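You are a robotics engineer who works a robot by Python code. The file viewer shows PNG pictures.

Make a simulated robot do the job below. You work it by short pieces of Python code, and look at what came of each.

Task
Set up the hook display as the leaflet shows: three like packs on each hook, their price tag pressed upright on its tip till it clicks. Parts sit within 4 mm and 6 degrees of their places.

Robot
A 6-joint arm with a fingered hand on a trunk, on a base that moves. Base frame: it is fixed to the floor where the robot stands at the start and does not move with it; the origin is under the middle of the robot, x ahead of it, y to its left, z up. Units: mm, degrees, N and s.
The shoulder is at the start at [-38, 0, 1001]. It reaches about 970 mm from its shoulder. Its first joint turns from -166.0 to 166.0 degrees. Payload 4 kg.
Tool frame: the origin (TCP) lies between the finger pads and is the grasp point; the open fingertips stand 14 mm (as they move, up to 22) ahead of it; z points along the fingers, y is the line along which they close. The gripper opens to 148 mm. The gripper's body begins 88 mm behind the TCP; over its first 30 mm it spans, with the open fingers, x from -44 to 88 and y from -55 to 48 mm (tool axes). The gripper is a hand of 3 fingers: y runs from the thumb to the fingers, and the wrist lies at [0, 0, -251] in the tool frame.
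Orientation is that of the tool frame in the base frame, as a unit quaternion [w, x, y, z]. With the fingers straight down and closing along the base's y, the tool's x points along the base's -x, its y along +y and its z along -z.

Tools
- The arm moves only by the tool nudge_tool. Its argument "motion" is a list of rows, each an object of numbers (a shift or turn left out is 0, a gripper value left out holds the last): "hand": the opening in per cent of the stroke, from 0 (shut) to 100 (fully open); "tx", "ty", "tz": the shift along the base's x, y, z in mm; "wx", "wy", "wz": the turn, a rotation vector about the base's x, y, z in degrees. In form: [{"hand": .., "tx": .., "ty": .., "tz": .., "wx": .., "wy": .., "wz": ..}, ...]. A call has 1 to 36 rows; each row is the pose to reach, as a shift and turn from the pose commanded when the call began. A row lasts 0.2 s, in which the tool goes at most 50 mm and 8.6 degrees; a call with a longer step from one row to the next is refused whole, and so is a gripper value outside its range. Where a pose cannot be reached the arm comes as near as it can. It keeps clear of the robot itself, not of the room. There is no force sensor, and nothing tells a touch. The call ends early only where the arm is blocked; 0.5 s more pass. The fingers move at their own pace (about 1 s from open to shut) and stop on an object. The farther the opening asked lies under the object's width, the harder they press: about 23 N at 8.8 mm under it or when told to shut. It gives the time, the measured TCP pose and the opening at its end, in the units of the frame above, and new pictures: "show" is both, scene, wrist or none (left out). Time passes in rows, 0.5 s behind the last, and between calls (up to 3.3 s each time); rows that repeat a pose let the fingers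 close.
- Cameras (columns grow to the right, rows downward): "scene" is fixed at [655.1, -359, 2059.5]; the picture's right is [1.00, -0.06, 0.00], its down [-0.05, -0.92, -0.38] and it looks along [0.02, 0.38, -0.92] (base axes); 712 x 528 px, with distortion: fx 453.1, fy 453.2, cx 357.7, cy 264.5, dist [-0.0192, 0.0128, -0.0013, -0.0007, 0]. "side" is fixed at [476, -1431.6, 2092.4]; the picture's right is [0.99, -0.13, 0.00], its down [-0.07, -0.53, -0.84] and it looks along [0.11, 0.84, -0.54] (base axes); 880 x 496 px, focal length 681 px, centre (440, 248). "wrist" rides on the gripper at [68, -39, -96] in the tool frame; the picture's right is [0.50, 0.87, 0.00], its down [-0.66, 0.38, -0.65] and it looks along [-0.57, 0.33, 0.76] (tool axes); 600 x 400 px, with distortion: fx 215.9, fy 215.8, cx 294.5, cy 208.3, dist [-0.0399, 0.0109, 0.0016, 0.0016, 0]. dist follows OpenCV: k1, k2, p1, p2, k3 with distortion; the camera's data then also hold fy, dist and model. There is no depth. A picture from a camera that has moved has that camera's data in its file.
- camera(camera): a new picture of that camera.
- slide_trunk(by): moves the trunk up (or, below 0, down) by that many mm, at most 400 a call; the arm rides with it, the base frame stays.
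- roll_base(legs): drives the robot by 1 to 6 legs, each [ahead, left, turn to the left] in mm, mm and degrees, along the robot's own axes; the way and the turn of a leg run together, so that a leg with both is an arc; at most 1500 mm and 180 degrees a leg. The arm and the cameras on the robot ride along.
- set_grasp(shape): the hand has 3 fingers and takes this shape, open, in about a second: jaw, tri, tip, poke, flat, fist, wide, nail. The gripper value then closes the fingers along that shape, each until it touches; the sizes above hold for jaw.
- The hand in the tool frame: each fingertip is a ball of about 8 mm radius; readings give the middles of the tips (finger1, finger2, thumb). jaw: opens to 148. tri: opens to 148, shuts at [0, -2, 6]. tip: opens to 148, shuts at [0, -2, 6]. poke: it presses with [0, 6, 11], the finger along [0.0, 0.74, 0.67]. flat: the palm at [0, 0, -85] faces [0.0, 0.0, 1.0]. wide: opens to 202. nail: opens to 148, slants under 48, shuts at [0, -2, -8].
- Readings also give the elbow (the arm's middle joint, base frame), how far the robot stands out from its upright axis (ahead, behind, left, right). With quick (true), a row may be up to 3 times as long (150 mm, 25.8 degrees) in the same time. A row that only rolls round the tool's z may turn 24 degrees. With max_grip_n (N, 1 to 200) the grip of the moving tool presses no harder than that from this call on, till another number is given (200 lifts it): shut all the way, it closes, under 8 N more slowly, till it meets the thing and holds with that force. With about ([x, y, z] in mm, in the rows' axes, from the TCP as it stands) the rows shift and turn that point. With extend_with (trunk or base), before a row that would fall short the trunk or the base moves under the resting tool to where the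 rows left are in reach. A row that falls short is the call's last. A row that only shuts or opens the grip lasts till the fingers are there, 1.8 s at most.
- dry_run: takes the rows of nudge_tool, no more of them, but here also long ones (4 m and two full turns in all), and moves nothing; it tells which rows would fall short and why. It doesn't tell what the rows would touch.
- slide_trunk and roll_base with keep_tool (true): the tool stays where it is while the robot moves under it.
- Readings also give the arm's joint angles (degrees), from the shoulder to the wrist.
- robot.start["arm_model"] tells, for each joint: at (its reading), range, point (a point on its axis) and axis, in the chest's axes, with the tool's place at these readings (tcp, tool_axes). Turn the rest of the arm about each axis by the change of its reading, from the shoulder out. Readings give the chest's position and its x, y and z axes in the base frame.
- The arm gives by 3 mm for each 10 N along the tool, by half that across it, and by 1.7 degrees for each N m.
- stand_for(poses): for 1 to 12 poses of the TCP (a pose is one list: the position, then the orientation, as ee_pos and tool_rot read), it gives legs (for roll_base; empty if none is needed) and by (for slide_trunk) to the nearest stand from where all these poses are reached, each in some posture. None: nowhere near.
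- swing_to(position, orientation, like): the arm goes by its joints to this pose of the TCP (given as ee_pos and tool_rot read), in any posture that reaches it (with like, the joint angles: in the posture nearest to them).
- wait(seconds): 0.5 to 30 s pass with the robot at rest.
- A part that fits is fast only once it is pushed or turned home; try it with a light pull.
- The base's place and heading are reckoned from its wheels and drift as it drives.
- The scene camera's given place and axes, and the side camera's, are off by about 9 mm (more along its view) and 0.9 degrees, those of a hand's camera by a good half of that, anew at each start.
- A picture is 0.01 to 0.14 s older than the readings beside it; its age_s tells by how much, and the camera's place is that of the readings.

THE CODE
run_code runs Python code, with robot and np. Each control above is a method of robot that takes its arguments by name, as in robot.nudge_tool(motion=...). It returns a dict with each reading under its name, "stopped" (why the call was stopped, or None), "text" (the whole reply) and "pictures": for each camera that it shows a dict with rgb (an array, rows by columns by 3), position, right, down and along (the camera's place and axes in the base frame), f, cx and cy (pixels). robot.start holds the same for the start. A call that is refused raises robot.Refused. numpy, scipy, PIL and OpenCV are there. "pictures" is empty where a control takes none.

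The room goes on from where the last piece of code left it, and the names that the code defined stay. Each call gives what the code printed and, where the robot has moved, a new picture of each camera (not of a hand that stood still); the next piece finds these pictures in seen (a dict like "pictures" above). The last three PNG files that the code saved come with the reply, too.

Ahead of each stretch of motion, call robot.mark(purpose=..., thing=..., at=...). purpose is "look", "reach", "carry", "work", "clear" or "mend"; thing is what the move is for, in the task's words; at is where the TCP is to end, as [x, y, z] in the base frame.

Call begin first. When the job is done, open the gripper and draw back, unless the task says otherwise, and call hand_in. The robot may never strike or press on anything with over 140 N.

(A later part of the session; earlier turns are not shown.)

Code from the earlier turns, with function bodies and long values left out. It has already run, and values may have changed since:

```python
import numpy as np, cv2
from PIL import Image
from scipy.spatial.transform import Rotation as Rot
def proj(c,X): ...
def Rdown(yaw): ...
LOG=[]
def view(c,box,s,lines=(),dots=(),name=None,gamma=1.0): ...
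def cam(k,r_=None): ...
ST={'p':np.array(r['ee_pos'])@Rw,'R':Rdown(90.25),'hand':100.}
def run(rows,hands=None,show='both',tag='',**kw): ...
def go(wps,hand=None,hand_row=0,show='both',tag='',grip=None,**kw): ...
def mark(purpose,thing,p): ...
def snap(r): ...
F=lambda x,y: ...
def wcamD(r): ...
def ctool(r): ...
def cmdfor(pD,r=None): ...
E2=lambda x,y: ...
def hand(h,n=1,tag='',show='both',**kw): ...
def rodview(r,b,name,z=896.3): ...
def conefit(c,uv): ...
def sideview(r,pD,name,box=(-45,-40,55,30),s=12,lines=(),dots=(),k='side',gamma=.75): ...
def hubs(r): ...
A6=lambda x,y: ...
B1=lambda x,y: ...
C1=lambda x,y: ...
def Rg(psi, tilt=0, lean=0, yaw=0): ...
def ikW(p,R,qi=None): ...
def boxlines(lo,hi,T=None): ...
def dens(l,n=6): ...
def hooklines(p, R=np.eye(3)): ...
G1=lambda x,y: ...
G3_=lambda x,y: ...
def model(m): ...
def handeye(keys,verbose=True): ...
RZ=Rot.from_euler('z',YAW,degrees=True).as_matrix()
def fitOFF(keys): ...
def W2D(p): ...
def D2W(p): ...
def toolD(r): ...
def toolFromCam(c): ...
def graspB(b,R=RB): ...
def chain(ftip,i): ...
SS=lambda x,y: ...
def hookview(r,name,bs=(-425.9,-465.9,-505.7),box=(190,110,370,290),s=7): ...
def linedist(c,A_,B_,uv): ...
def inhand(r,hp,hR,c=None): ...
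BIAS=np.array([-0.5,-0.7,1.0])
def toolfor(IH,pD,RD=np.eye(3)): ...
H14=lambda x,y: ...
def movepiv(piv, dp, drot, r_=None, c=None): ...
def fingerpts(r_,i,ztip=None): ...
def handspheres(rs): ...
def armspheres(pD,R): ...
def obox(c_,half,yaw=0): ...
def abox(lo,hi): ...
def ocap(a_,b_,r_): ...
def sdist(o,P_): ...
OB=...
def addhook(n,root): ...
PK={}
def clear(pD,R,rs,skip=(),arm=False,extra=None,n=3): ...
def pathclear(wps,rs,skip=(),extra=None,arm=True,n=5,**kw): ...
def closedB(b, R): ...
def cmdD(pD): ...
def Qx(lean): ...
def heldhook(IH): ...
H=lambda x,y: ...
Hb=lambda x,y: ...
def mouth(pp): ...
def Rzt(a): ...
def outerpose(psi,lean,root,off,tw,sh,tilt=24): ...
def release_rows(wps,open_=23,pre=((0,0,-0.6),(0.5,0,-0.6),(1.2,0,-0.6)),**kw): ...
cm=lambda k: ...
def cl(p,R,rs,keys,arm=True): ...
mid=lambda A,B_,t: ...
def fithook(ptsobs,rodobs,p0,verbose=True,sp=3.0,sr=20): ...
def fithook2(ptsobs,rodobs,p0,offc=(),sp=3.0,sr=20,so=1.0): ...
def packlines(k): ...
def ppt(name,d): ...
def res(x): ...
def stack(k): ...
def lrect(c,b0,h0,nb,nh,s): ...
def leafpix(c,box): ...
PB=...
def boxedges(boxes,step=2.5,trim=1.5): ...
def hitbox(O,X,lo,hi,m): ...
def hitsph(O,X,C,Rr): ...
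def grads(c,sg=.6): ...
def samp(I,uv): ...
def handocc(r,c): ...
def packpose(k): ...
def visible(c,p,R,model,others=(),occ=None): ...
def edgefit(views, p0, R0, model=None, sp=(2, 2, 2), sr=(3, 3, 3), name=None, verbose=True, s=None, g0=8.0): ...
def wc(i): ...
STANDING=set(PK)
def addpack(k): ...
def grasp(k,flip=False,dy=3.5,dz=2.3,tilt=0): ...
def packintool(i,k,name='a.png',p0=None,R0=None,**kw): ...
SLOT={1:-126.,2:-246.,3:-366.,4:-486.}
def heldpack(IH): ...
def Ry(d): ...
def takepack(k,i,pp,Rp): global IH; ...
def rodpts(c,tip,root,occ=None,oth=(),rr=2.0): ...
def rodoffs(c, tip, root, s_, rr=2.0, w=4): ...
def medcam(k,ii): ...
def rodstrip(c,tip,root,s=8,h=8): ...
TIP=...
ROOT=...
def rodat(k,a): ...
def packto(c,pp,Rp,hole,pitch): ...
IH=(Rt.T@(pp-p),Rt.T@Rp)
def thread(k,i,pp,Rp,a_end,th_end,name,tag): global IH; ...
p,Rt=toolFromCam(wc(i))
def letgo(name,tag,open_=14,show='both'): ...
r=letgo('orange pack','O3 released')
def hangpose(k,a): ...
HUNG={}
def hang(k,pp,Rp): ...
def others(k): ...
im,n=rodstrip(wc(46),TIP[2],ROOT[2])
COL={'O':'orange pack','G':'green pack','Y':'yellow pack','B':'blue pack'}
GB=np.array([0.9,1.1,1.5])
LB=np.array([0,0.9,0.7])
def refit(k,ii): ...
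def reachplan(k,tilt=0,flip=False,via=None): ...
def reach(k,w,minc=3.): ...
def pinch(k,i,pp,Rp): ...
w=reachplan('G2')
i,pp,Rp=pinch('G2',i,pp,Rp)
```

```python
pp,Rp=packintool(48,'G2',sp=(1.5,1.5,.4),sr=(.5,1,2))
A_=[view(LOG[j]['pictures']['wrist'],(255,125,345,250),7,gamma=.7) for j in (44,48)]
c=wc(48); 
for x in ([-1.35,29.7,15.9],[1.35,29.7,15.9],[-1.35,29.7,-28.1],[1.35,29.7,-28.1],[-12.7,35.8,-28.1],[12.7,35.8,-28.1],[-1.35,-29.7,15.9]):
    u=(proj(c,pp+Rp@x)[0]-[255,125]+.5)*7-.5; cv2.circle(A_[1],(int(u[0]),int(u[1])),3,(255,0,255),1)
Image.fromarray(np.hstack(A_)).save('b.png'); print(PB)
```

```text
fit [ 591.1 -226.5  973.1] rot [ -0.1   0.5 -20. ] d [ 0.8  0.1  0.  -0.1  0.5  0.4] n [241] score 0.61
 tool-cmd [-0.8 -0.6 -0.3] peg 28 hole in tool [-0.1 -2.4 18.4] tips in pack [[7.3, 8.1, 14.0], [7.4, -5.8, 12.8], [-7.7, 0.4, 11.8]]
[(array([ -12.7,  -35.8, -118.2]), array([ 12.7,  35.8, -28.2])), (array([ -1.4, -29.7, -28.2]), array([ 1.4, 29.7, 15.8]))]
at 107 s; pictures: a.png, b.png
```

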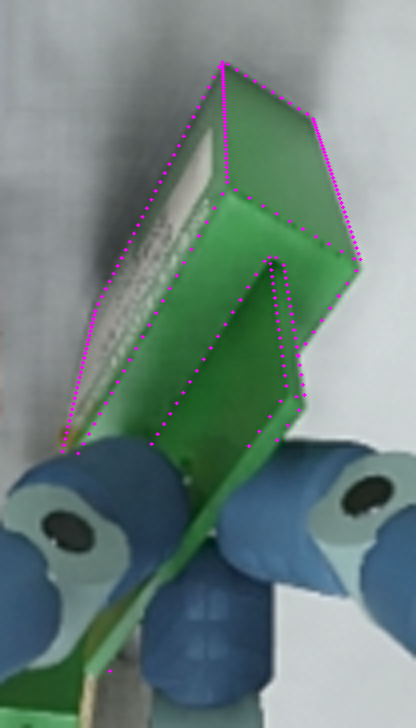

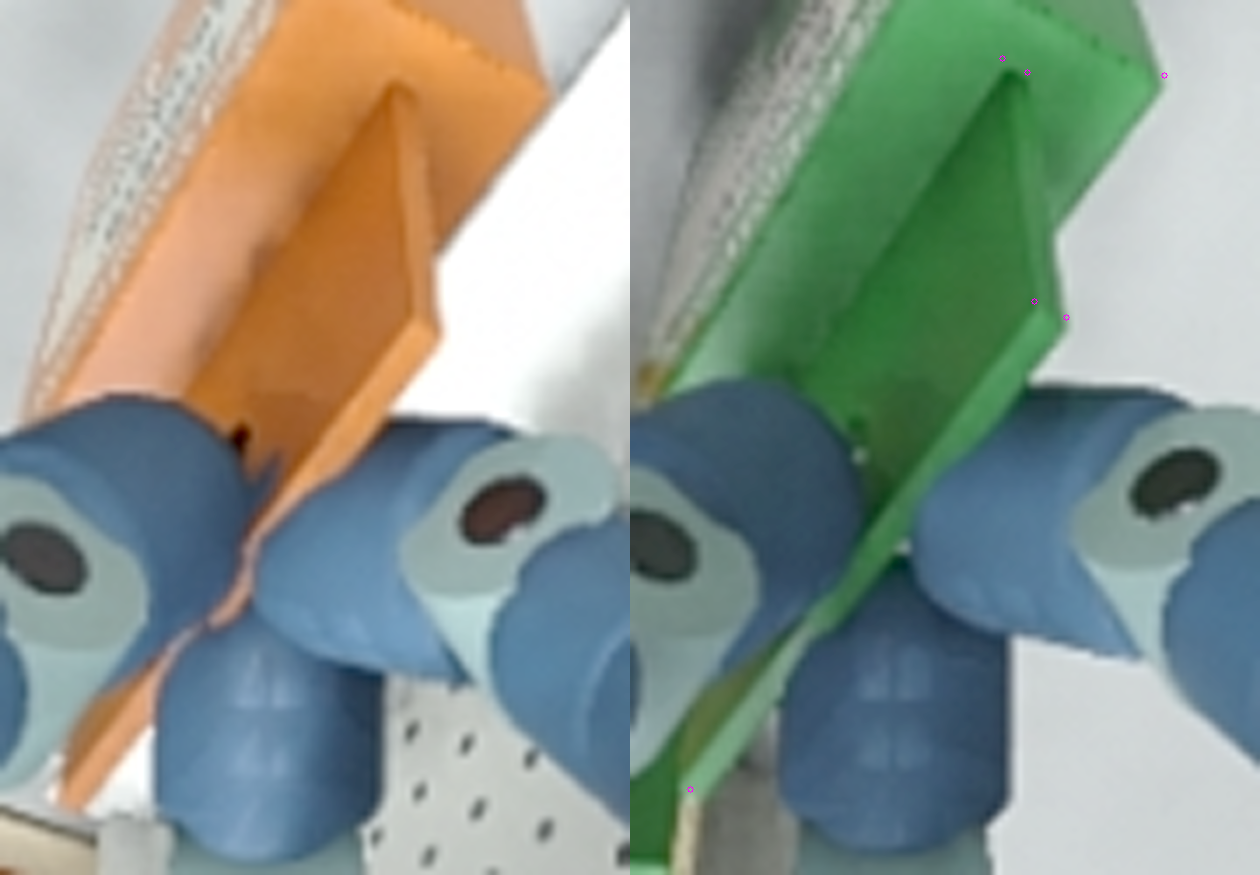

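```python
GB=np.array([0.7,0.8,0.8])
def carryplan(k,slot,i,pp,Rp,pitch=3.,via=None,lift=30):
    global IH
    takepack(k,i,pp,Rp); IH=(np.array([IH[0][0],-2.3,IH[0][2]]),Rdown(0).T)
    pL,RL=toolfor(IH,TIP[slot]+[-13,0,1.3]+LB,Ry(-pitch)); p0=ST['p'].copy()
    sg=np.sign(p0[1]-pL[1]); via=via or []
    w=[(p0+[0,0,lift],None,150 if lift<50 else 200)]
    for j,v in enumerate(via): w.append((np.array(v,float),mid((p0,ST['R']),(pL,RL),.85*(j+1)/len(via))[1]))
    hi=max([v[2] for v in via]+[pL[2]])-pL[2]
    return w+[(pL+[-24,sg*min(14,abs(p0[1]-pL[1])*.3),min(hi,12)],RL),(pL,RL,100)]
def carry(k,w,minc=6.,blend=22):
    pc=pathclear(w,[8,8,10],skip=('table',),extra=heldpack(IH),n=5,blend=blend,acc=400,w_=41); print(pc); assert pc[0][0][0]>minc
    mark('carry',COL[k[0]],w[-1][0])
    r=go(w,tag=k+' before tip',blend=blend,acc=400,w_=41); i=len(LOG)-1; p,Rt=toolFromCam(wc(i))
    pp,Rp=packintool(i,k,p0=p+Rt@IH[0],R0=Rt@IH[1],sp=(1.2,1.,.8),sr=(2,3,2)); return i,pp,Rp
w=carryplan('G2',3,48,pp,Rp); print([x[0] for x in w])
i,pp,Rp=carry('G2',w); print('hole-tip',pp-TIP[3])
```

```text
[array([ 589.8, -228.2, 1015.8]), array([ 623.2, -351.2, 1110.2]), array([ 647.2, -365.2, 1110.2])]
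([(10.0, 'rodD3', 'f2', 8), (13.1, 'rodD2', 'f1', 3), (17.7, 'bodyG3', 'held', 3), (29.7, 'bodyO2', 'held', 0), (29.9, 'tabG3', 'held', 3)], 9)
[49] G2 before tip t=109.4 rows=9 cmd [ 647.2 -365.2 1110.2] meas-cmd [-0.5 -2.  -0.9] rot [-0.18, 0.14, -0.08] gap 3.0 stopped None
fit [ 648.4 -365.4 1097.5] rot [-0.3 -5.6 -1.3] d [ 0.5 -0.2  0.2 -0.1 -2.8 -1.2] n [238] score 0.67
 tool-cmd [-1.7 -1.1 -0.6] peg 50 hole in tool [-0.3 -1.8 18.2] tips in pack [[7.7, 7.3, 13.3], [7.5, -4.5, 12.3], [-6.8, 0.9, 12.7]]
hole-tip [-14.3  -0.5   1.7]
at 109 s; pictures: scene, wrist, side, a.png
```

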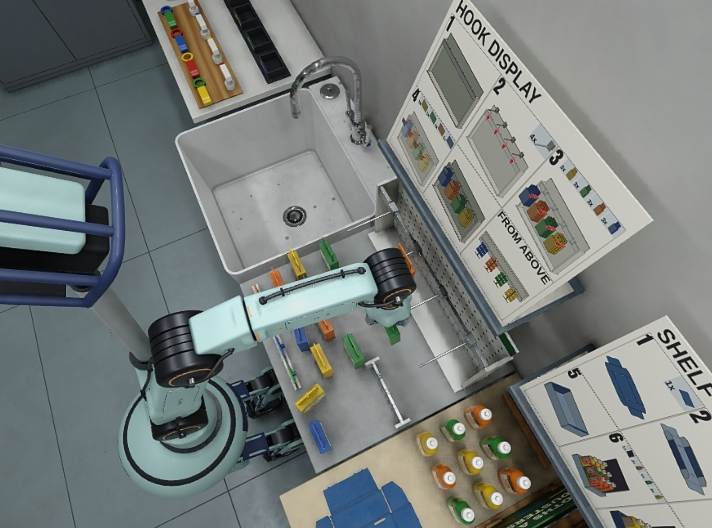

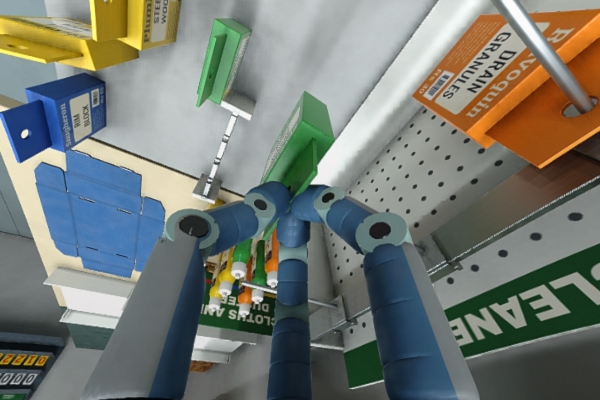

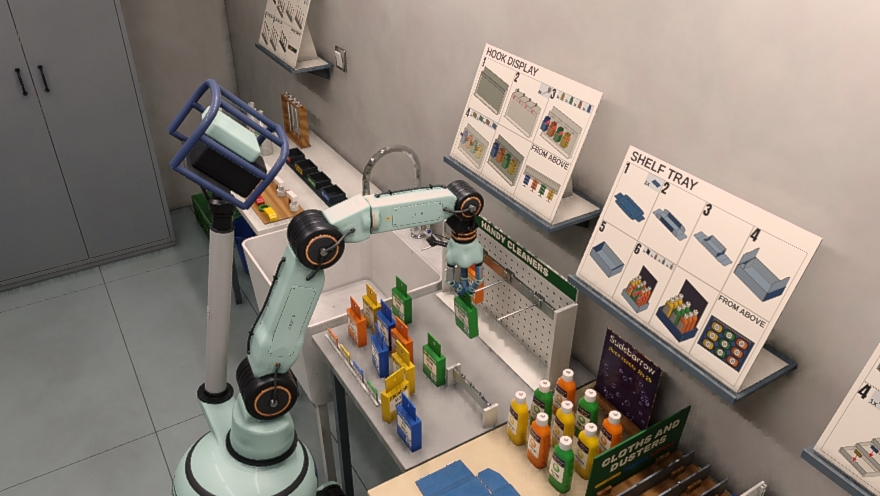

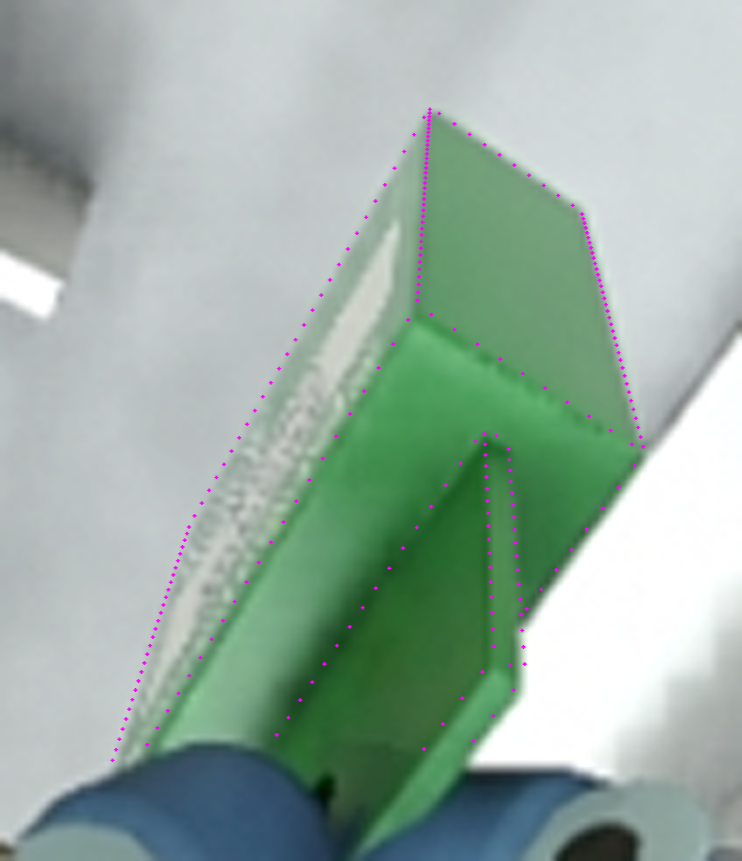

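```python
def handto(c,pp,Rp,hole,tilt):
    p,Rt=toolFromCam(c); rv=np.degrees(Rot.from_matrix(Rp).as_rotvec()); t0=np.degrees(np.arcsin(Rt[0,2]))
    dr=[-rv[0] if abs(rv[0])>.7 else 0,-(tilt-t0),-rv[2] if abs(rv[2])>.7 else 0]
    return movepiv(pp,np.array(hole)-pp,dr,c=c)
def thread(k,slot,i,pp,Rp,a_end,th_end):
    global IH
    c=wc(i); p,Rt=toolFromCam(c); IH=(Rt.T@(pp-p),Rt.T@Rp)
    e=pp-TIP[slot]; assert abs(e[1])<4 and abs(e[2]-1.3)<4 and e[0]<-8,e
    t0=np.degrees(np.arcsin(Rt[0,2])); th1=min(t0,th_end); up=lambda th_:1.1+0.8*th_/14
    w=[(*handto(c,pp,Rp,TIP[slot]+[-5,0,up(th1)],th1),45),(*handto(c,pp,Rp,rodat(slot,TIP[slot][0]+10)+[0,0,up(th1)],th1),45),(*handto(c,pp,Rp,rodat(slot,a_end)+[0,0,up(th_end)],th_end),110)]
    pc=pathclear(w,[8,8,10],skip=('rodD%d'%slot,),n=4,blend=4,acc=300); print(pc); assert pc[0][0][0]>1.5
    mark('carry',COL[k[0]],w[-1][0])
    r=go(w,tag=k+' on hook',blend=4,acc=300); i=len(LOG)-1; p,Rt=toolFromCam(wc(i))
    pp,Rp=packintool(i,k,p0=p+Rt@IH[0],R0=Rt@IH[1],sp=(1.2,1,1),sr=(2,3,2)); print('hole-rod',pp-rodat(slot,pp[0]))
    return i,pp,Rp
i,pp,Rp=thread('G2',3,i,pp,Rp,757.5,13.)
snap(LOG[i]); bx=sideview(LOG[i],TIP[3]+[70,0,0],'c.png',box=(-40,-25,40,35),s=10,dots=[TIP[3],pp])
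```

```text
([(4.1, 'shelf', 'roll', 8), (6.6, 'sadD3', 'f2', 8), (10.6, 'rail', 'f2', 8), (14.2, 'leaflet', 'roll', 8)], 9)
[50] G2 on hook t=111.6 rows=9 cmd [ 753.  -364.4 1111.6] meas-cmd [-0.5 -1.6  1.1] rot [0.02, 0.18, 0.07] gap 3.0 stopped None
fit [ 758.5 -365.4 1099.7] rot [  0.7 -15.2   0.7] d [-0.  -0.5  0.4  0.5  0.7  0.6] n [238] score 0.63
 tool-cmd [-0.7 -1.1 -0.2] peg 35 hole in tool [-0.8 -1.8 17.9] tips in pack [[7.6, 7.8, 12.9], [7.3, -4.0, 12.1], [-7.0, 1.6, 12.2]]
hole-rod [ 0.  -0.5  2.5]
at 112 s; pictures: scene, wrist, side, a.png, c.png
```

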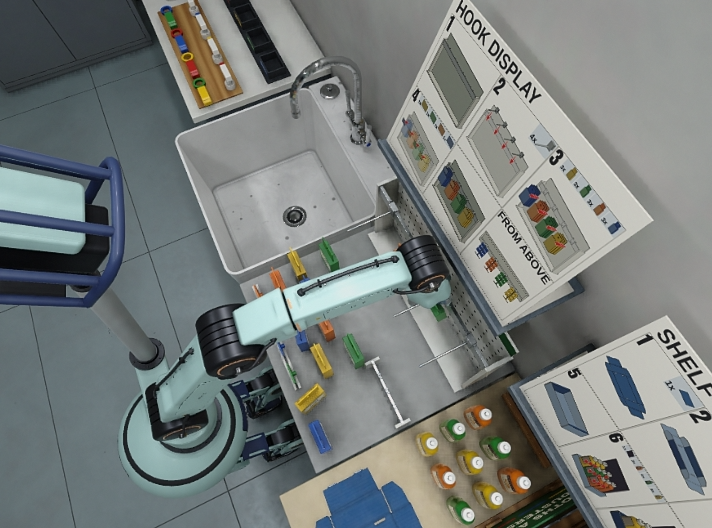

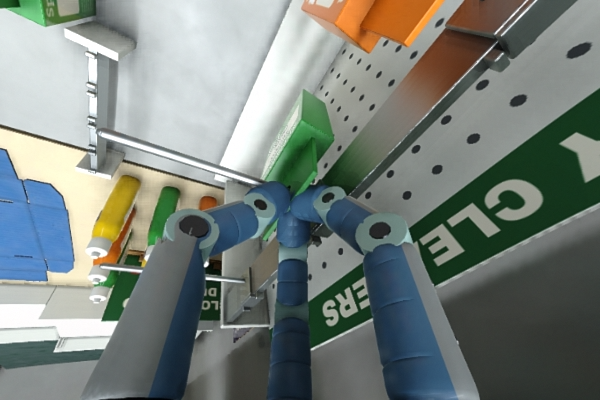

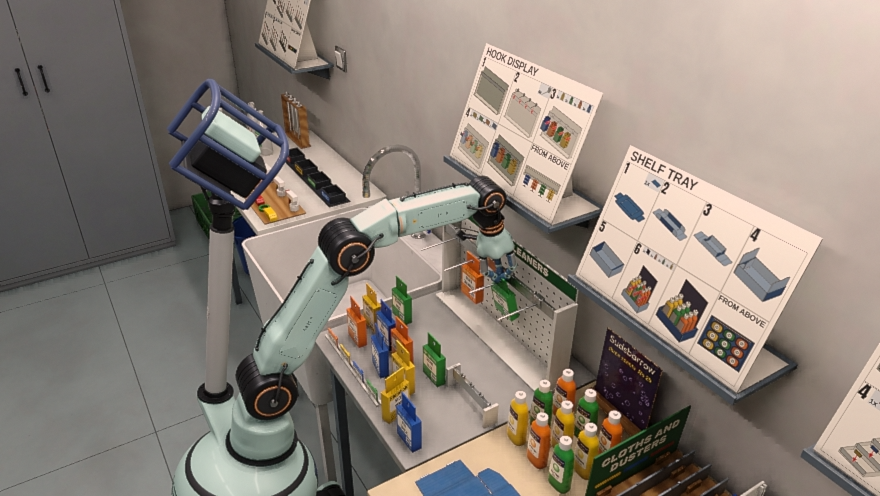

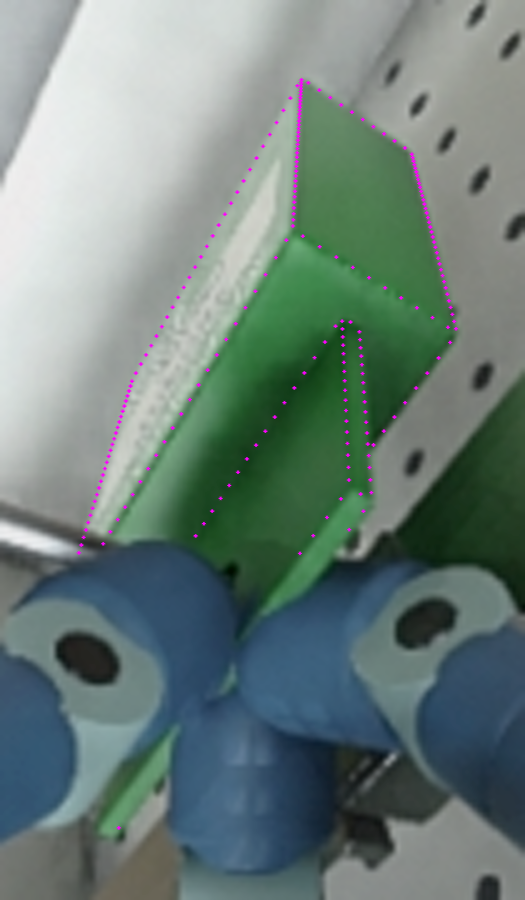

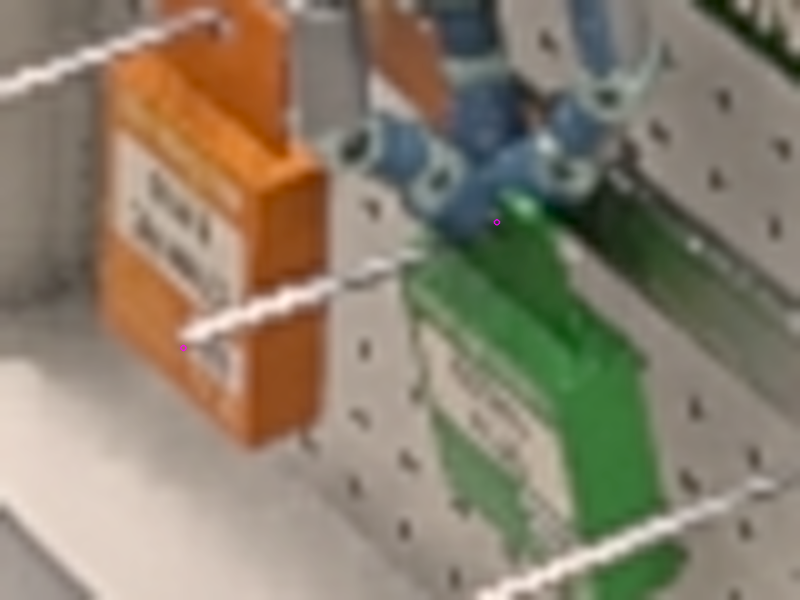

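```python
def release(k,slot,a):
    r=letgo(COL[k[0]],k+' released'); i=len(LOG)-1
    pp,Rp=packintool(i,k,name='b.png',p0=hangpose(slot,a)[0],R0=np.eye(3),sp=(3,1.2,1.),sr=(1.5,5,4)); hang(k,pp,Rp)
    assert abs(pp[0]-a)<6
    return i
def reach(k,w,minc=3.):
    pc=pathclear(w,[21.5]*3,n=5,blend=25,w_=41); print(pc); assert pc[0][0][0]>minc
    mark('reach',COL[k[0]],w[-1][0])
    r=go(w,hand=18,hand_row=3,blend=25,w_=41,tag='at '+k); i=len(LOG)-1
    pp,Rp=packintool(i,k,name=None,sp=(1.5,1.5,.5),sr=(.4,.4,1.5)); return i,pp,Rp
def pinch(k,i,pp,Rp):
    p,Rt=toolFromCam(wc(i)); h=Rt.T@(pp-p); e=h-[0,-3.0,17.3]
    assert abs(e).max()<3.5,e
    e=np.where(abs(e)>[1.,1.3,.7],e,0); pn=ST['p']+RZ.T@Rt@e; R0=ST['R']
    rows=[(pn,R0)]*(2 if abs(e).max()>0 else 1)
    r=run(rows,[None]*(len(rows)-1)+[0],tag='grip '+k,max_grip_n=14); i=len(LOG)-1
    pp,Rp=packintool(i,k,p0=pp,R0=Rp,sp=(1.5,1.5,.5),sr=(1,2,2)); return i,pp,Rp
i=release('G2',3,756)
refit('G3',[49,44,41,30])
w=reachplan('G3'); print([x[0] for x in w])
i,pp,Rp=reach('G3',w)
i,pp,Rp=pinch('G3',i,pp,Rp)
```

```text
[51] G2 released t=113.5 rows=4 cmd [ 747.5 -364.5 1135. ] meas-cmd [ 0.6 -1.8  1.1] rot [-0.01, 0.02, 0.07] gap 21.3 stopped None
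fit [ 756.9 -364.9 1093.6] rot [-0.3 -6.1 -1.9] d [ 0.9  0.   0.2 -0.3 -6.1 -1.9] n [278] score 0.67
 tool-cmd [-0.9 -1.3  0.5] peg 36 hole in tool [-0.2 -4.7 48.2] tips in pack [[7.8, 15.5, 43.3], [9.1, -13.9, 44.1], [-18.5, -0.8, 40.8]]
fit [ 565.  -359.1  973.6] rot [0.  0.  1.3] d [ 0.3 -0.7  0.5 -0. ] n [342, 341, 203, 219] score 0.70
[array([ 615. , -361.2, 1131. ]), array([ 565. , -359.9, 1027.1]), array([ 565. , -359.9,  985.1])]
([(5.0, 'tabG3', 'f1', 10), (10.3, 'shelf', 'roll', 0), (19.3, 'leaflet', 'roll', 0), (19.8, 'htabG2', 'f2', 0), (19.9, 'sadD3', 'f2', 0)], 11)
[52] at G3 t=116.2 rows=11 cmd [ 565.  -359.9  985.1] meas-cmd [-0.3 -2.   1.1] rot [0.29, -0.22, -0.29] gap 27.6 stopped None
fit [ 565.6 -359.9  973.1] rot [-0.  -0.2  1.6] d [ 0.6 -0.8 -0.  -0.  -0.2  0.2] n [275] score 0.69
 tool-cmd [-0.1 -1.2 -0.5] peg 23 hole in tool [-0.4 -3.3 17.6] tips in pack [[14.7, 18.1, 12.0], [13.5, -18.4, 11.5], [-19.2, 0.3, 11.1]]
[53] grip G3 t=117.7 rows=1 cmd [ 565.  -359.9  985.1] meas-cmd [-0.1 -1.8  1.6] rot [0.19, -0.29, -0.29] gap 3.6 stopped None
fit [ 564.6 -359.6  973.1] rot [0.2 0.9 0.1] d [-1.   0.3  0.   0.2  1.1 -1.5] n [242] score 0.67
 tool-cmd [-0.3 -0.8 -0.4] peg 23 hole in tool [-0.5 -4.1 17.6] tips in pack [[7.8, 6.2, 10.9], [7.8, -6.8, 12.0], [-8.6, 0.7, 11.8]]
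at 118 s; pictures: scene, wrist, side, b.png, a.png
```

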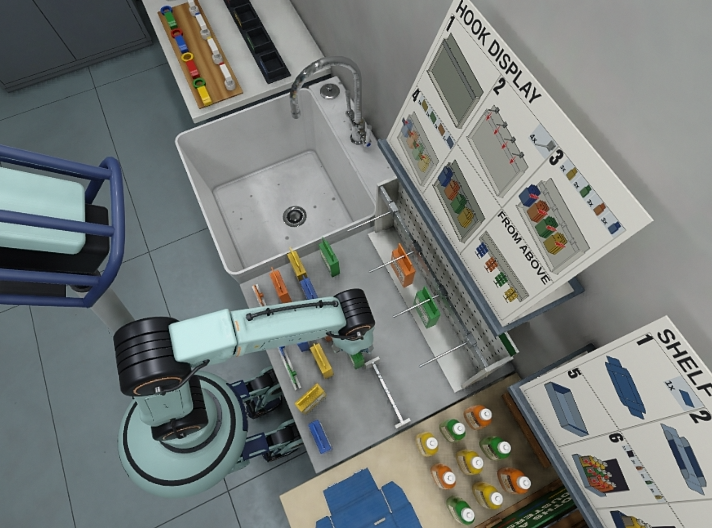

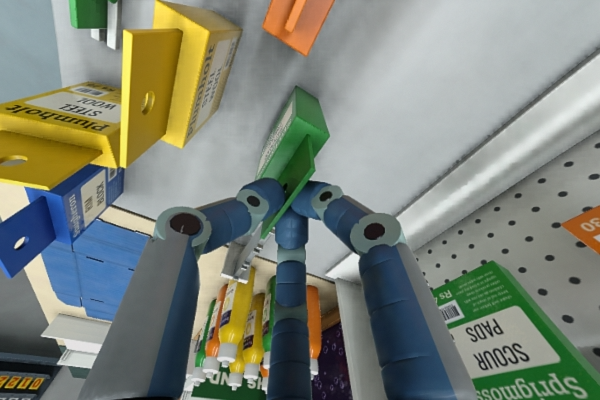

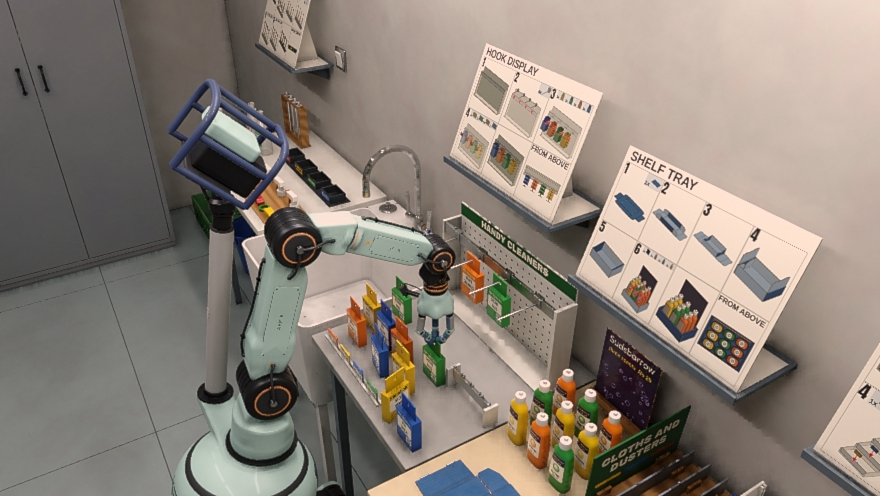

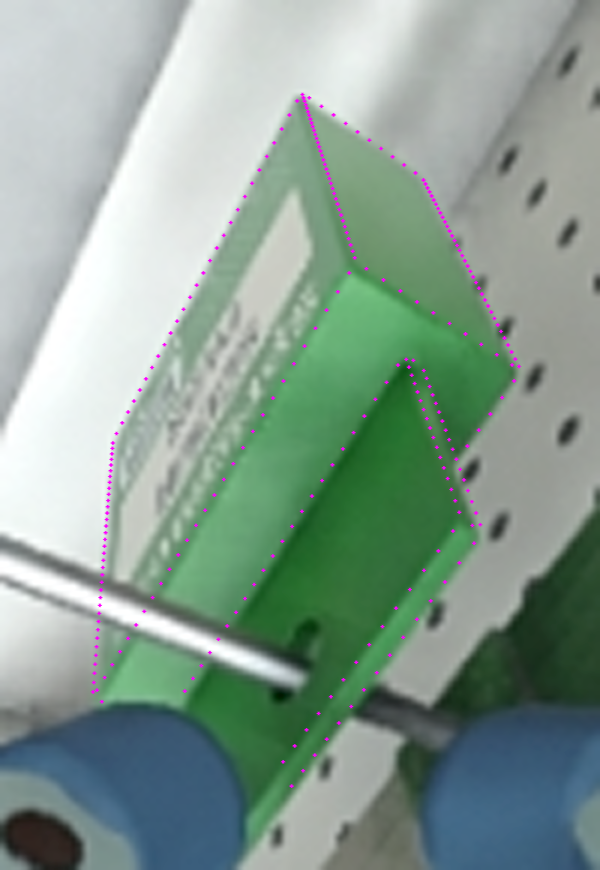

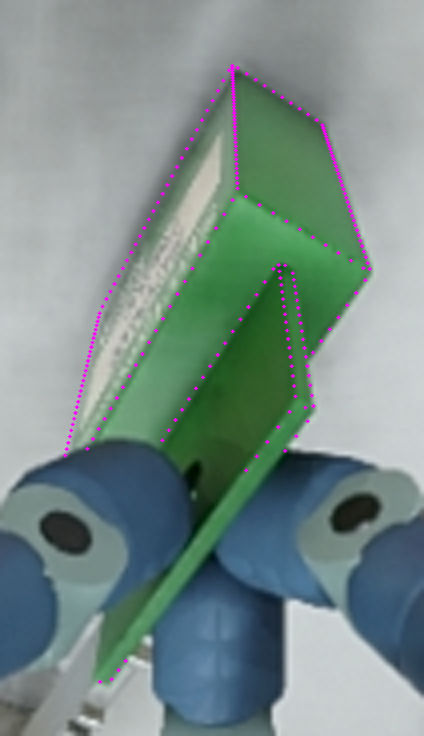

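```python
def mintilt(slot,a,need=3.8):
    for t in np.arange(0,18,.5):
        R=Rg(0,t); p=rodat(slot,a)+[0,0,1.5]-R@[0,-2,17.5]
        d=min([x[0] for q in (p,p+R@[0,1.6,0],p+R@[0,0,-24]) for x in clear(q,R,[10]*3,arm=True,n=12) if x[1] in('shelf','leaflet')]+[99])
        if d>=need: return t
AE=(757,726.7,696.3)
MT={s:[mintilt(s,a) for a in AE] for s in SLOT}; print(MT)
hang('G2',HUNG['G2'][0]-[.5,0,0],np.eye(3))
w=carryplan('G3',3,i,pp,Rp); print([x[0] for x in w])
i,pp,Rp=carry('G3',w); print('hole-tip',pp-TIP[3])
c=wc(i); edgefit([(c,others('G2')+[(pp,Rp,PB)],c['occ'],1.)]+[(cam(kk,LOG[53]),others('G2'),None,1.) for kk in ('scene','side')],*HUNG['G2'],sp=(2,1,1),sr=(1.5,3,3))
```

```text
{1: [np.float64(13.5), np.float64(6.0), np.float64(0.0)], 2: [np.float64(13.5), np.float64(5.5), np.float64(0.0)], 3: [np.float64(13.5), np.float64(5.5), np.float64(0.0)], 4: [np.float64(13.5), np.float64(5.5), np.float64(0.0)]}
[array([ 565. , -359.9, 1015.1]), array([ 623.2, -363.4, 1109.4]), array([ 647.2, -364.9, 1109.4])]
([(2.4, 'endL', 'held', 2), (9.2, 'rodD3', 'f2', 6), (9.9, 'srail', 'held', 2), (32.8, 'bodyO2', 'held', 0), (43.7, 'tabO2', 'held', 0)], 7)
Traceback (most recent call last):
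  File "code113", line 10, in <module>
    i,pp,Rp=carry('G3',w); print('hole-tip',pp-TIP[3])
            ~~~~~^^^^^^^^
  File "code110", line 12, in carry
    pc=pathclear(w,[8,8,10],skip=('table',),extra=heldpack(IH),n=5,blend=blend,acc=400,w_=41); print(pc); assert pc[0][0][0]>minc
                                                                                                                 ^^^^^^^^^^^^^^^^
AssertionError
at 118 s; pictures: none, as the robot has not moved
```

```python
w[0]=(ST['p']+[3,4,72],None,180)
i,pp,Rp=carry('G3',w); print('hole-tip',pp-TIP[3])
c=wc(i); edgefit([(c,others('G2')+[(pp,Rp,PB)],c['occ'],1.)]+[(cam(kk,snap(LOG[i])),others('G2')+[(pp,Rp,PB)],None,1.) for kk in ('scene','side')],*HUNG['G2'],sp=(2,1,1),sr=(1.5,3,3))
```

```text
([(3.3, 'endL', 'held', 0), (9.2, 'rodD3', 'f2', 7), (16.9, 'srail', 'held', 3), (31.5, 'bodyO2', 'held', 2), (43.0, 'tabO2', 'held', 2)], 8)
Traceback (most recent call last):
  File "code114", line 2, in <module>
    i,pp,Rp=carry('G3',w); print('hole-tip',pp-TIP[3])
            ~~~~~^^^^^^^^
  File "code110", line 12, in carry
    pc=pathclear(w,[8,8,10],skip=('table',),extra=heldpack(IH),n=5,blend=blend,acc=400,w_=41); print(pc); assert pc[0][0][0]>minc
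                                                                                                                 ^^^^^^^^^^^^^^^^
AssertionError
at 118 s; pictures: none, as the robot has not moved
```

```python
i,pp,Rp=carry('G3',w,minc=3); print('hole-tip',pp-TIP[3])
c=wc(i); edgefit([(c,others('G2')+[(pp,Rp,PB)],c['occ'],1.)]+[(cam(kk,snap(LOG[i])),others('G2')+[(pp,Rp,PB)],None,1.) for kk in ('scene','side')],*HUNG['G2'],sp=(2,1,1),sr=(1.5,3,3))
```

```text
([(3.3, 'endL', 'held', 0), (9.2, 'rodD3', 'f2', 7), (16.9, 'srail', 'held', 3), (31.5, 'bodyO2', 'held', 2), (43.0, 'tabO2', 'held', 2)], 8)
[54] G3 before tip t=119.7 rows=8 cmd [ 647.2 -364.9 1109.4] meas-cmd [-1.2 -1.6  1.5] rot [-0.24, 0.24, -0.08] gap 3.6 stopped None
fit [ 646.7 -364.3 1098. ] rot [ 1.6 -3.8  0.1] d [-0.6  0.7  0.1  1.8 -1.1  0.1] n [242] score 0.68
 tool-cmd [-2.3 -0.9  0.1] peg 28 hole in tool [ 0.2 -2.9 17.5] tips in pack [[6.3, 6.2, 12.7], [6.2, -4.4, 12.5], [-7.4, 0.5, 12.3]]
hole-tip [-16.    0.6   2.2]
fit [ 755.  -365.  1094.4] rot [-0.  -1.4 -1.8] d [-1.4 -0.2  0.8 -0.  -1.4 -1.8] n [165, 320, 321] score 0.73
at 120 s; pictures: scene, wrist, side, a.png
```

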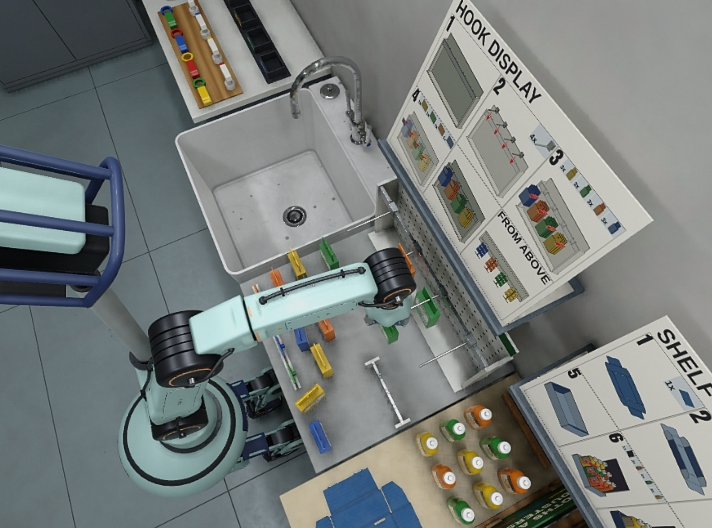

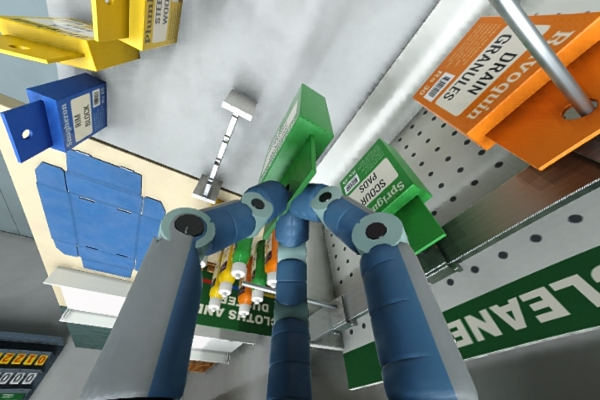

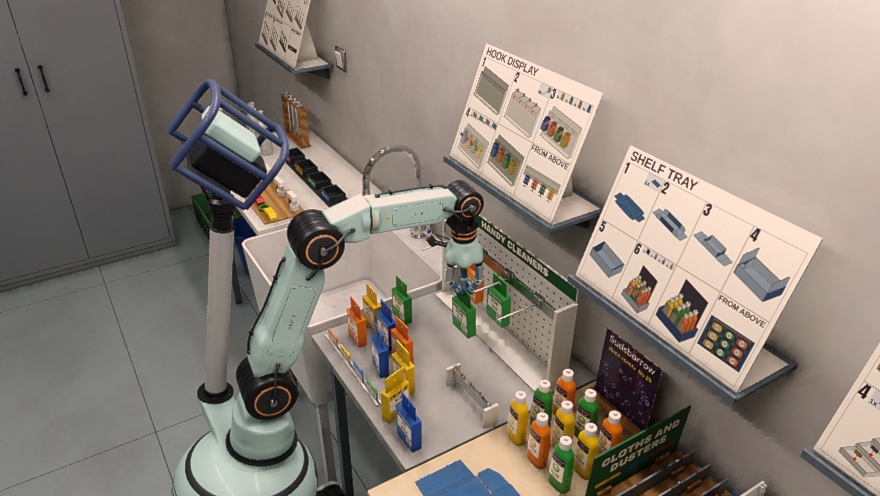

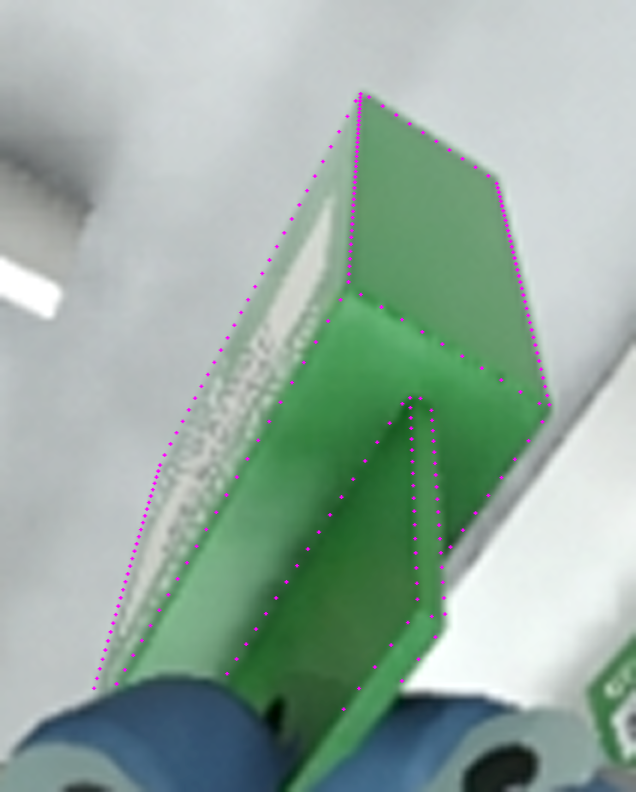

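```python
def thread(k,slot,i,pp,Rp,a_end,th_end):
    global IH
    c=wc(i); p,Rt=toolFromCam(c); IH=(Rt.T@(pp-p),Rt.T@Rp)
    e=pp-TIP[slot]; assert abs(e[1])<4 and abs(e[2]-1.3)<4 and e[0]<-8,e
    a_end+=0.6*((p-W2D(ST['p'])-BIAS)[0]+0.3)
    t0=np.degrees(np.arcsin(Rt[0,2])); th1=min(t0,th_end); up=lambda th_:0.9+0.6*th_/14
    w=[(*handto(c,pp,Rp,TIP[slot]+[-5,0,up(th1)],th1),45),(*handto(c,pp,Rp,rodat(slot,TIP[slot][0]+10)+[0,0,up(th1)],th1),45),(*handto(c,pp,Rp,rodat(slot,a_end)+[0,0,up(th_end)],th_end),110 if a_end>740 else 70)]
    pc=pathclear(w,[8,8,10],skip=('rodD%d'%slot,),n=4,blend=4,acc=300); print(pc); assert pc[0][0][0]>1.5
    mark('carry',COL[k[0]],w[-1][0])
    r=go(w,tag=k+' on hook',blend=4,acc=300); i=len(LOG)-1; p,Rt=toolFromCam(wc(i))
    pp,Rp=packintool(i,k,p0=p+Rt@IH[0],R0=Rt@IH[1],sp=(1.2,1,1),sr=(2,3,2)); print('hole-rod',pp-rodat(slot,pp[0]))
    return i,pp,Rp
i,pp,Rp=thread('G3',3,i,pp,Rp,726.7,5.5)
snap(LOG[i]); bx=sideview(LOG[i],TIP[3]+[60,0,-20],'c.png',box=(-40,-30,40,40),s=10,dots=[TIP[3],pp])
```

```text
([(5.5, 'shelf', 'roll', 7), (11.6, 'htabG2', 'f1', 7), (15.0, 'leaflet', 'roll', 7), (30.5, 'sadD3', 'f2', 7)], 8)
[55] G3 on hook t=121.6 rows=8 cmd [ 725.1 -364.7 1109.4] meas-cmd [ 0.8 -2.2  0.8] rot [-0.0, 0.27, -0.25] gap 3.6 stopped None
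fit [ 726.2 -365.  1097.9] rot [ 0.2 -5.9  0.5] d [-0.   0.2  0.1  0.   0.8  0.4] n [207] score 0.60
 tool-cmd [-1.6 -1.3 -0.1] peg 27 hole in tool [ 0.5 -2.9 17.4] tips in pack [[6.2, 5.9, 12.6], [6.0, -4.7, 12.5], [-7.6, 0.3, 12.0]]
hole-rod [ 0.  -0.1  1.1]
at 122 s; pictures: scene, wrist, side, a.png, c.png
```

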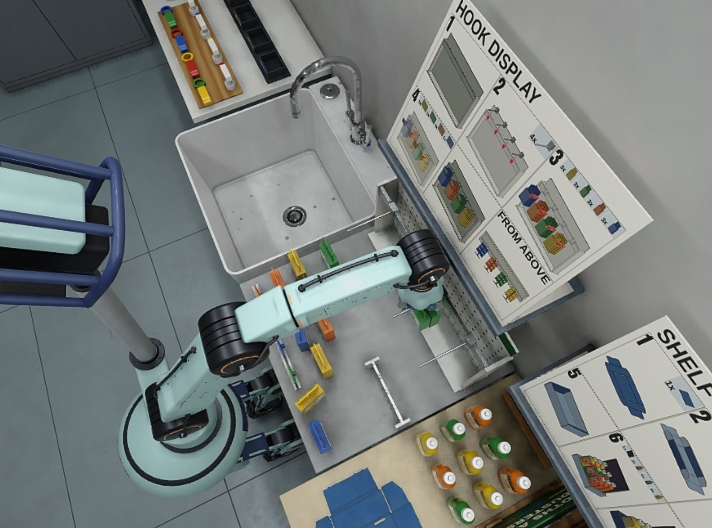

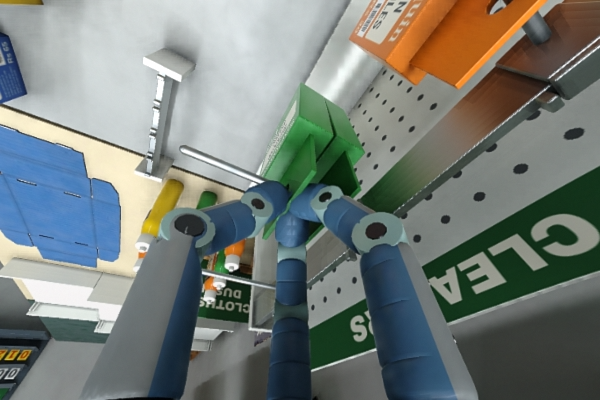

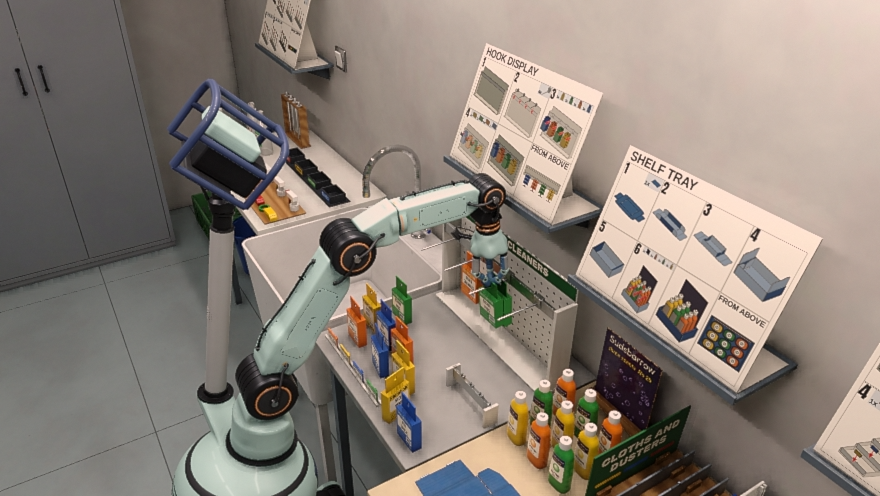

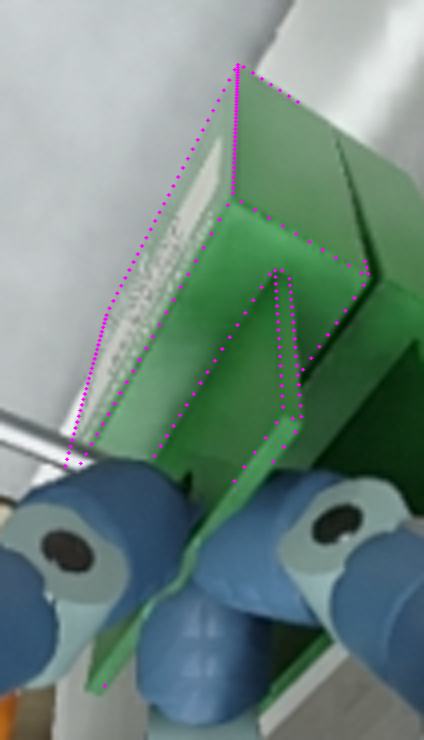

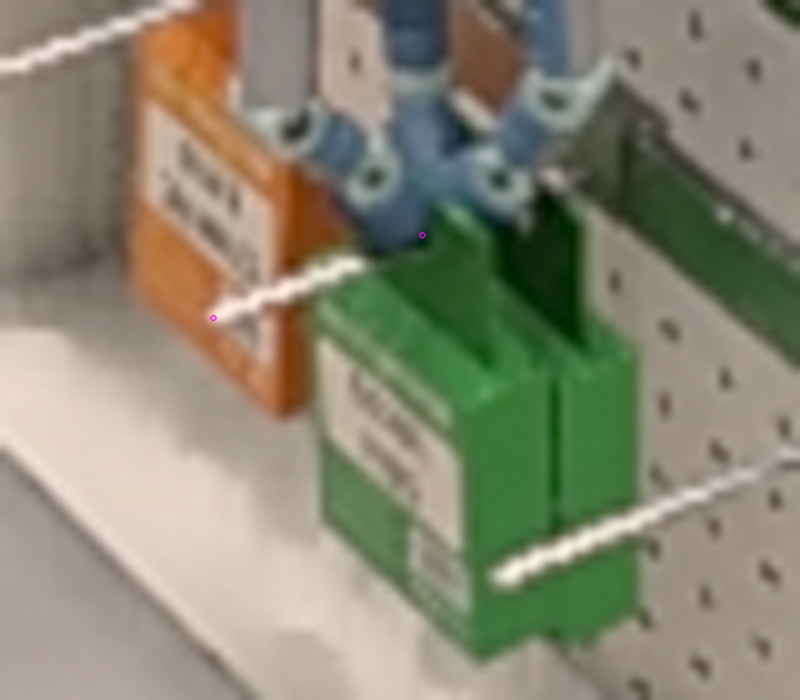

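```python
def release(k,slot,a):
    r=letgo(COL[k[0]],k+' released'); i=len(LOG)-1
    pp,Rp=packintool(i,k,name='b.png',p0=hangpose(slot,a)[0],R0=np.eye(3),sp=(2,1.2,1.),sr=(1.5,4,3)); hang(k,pp,Rot.from_euler('z',np.arctan2(Rp[1,0],Rp[0,0])).as_matrix())
    assert abs(pp[0]-a)<6
    return i
i=release('G3',3,726)
refit('O2',[44,47,25,30])
w=reachplan('O2'); print([x[0] for x in w])
i,pp,Rp=reach('O2',w)
i,pp,Rp=pinch('O2',i,pp,Rp)
```

```text
[56] G3 released t=123.6 rows=4 cmd [ 722.7 -364.  1133.2] meas-cmd [-0.6 -1.8  1.8] rot [-0.04, 0.11, -0.25] gap 20.3 stopped None
fit [ 725.9 -364.8 1093.3] rot [-0.4 -0.7 -0.3] d [-0.1  0.1  0.4 -0.4 -0.7 -0.3] n [279] score 0.66
 tool-cmd [-1.  -1.6  0.3] peg 41 hole in tool [ 1.1 -4.2 46.1] tips in pack [[9.4, 15.0, 40.5], [9.7, -14.8, 42.0], [-17.3, 0.0, 39.4]]
fit [ 526.2 -259.4  973.3] rot [0.  0.  2.3] d [ 0.2 -0.6  0.2  0.2] n [318, 142, 205, 317] score 0.73
[array([ 615. , -307.3, 1129.2]), array([ 525.8, -260.2, 1027.1]), array([ 525.8, -260.2,  985.1])]
([(5.0, 'tabO2', 'f1', 10), (11.5, 'shelf', 'roll', 0), (16.5, 'htabG3', 'f1', 0), (18.9, 'leaflet', 'roll', 0), (23.6, 'tabB1', 'f1', 10)], 11)
[57] at O2 t=126.2 rows=11 cmd [ 525.8 -260.2  985.1] meas-cmd [-0.1 -1.3  0.8] rot [-0.12, -0.22, -0.13] gap 26.8 stopped None
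fit [ 526.7 -259.9  973.1] rot [-0.1 -0.2  2.4] d [ 0.6 -0.5 -0.  -0.1 -0.2  0.1] n [275] score 0.71
 tool-cmd [-0.5 -1.5 -0.7] peg 32 hole in tool [ 0.2 -2.9 17.4] tips in pack [[13.7, 17.2, 11.7], [13.3, -18.5, 10.9], [-18.0, -0.9, 11.4]]
[58] grip O2 t=127.5 rows=1 cmd [ 525.8 -260.2  985.1] meas-cmd [-0.2 -1.4  1.2] rot [-0.12, -0.22, -0.13] gap 2.8 stopped None
fit [ 526.5 -259.8  973. ] rot [-0.   0.4  2. ] d [-0.3  0.  -0.   0.   0.5 -0.4] n [241] score 0.66
 tool-cmd [-0.7 -1.7 -0.5] peg 39 hole in tool [ 0.4 -2.9 17.7] tips in pack [[7.6, 7.4, 12.7], [7.5, -6.4, 11.9], [-8.0, -0.7, 11.8]]
at 128 s; pictures: scene, wrist, side, b.png, a.png
```

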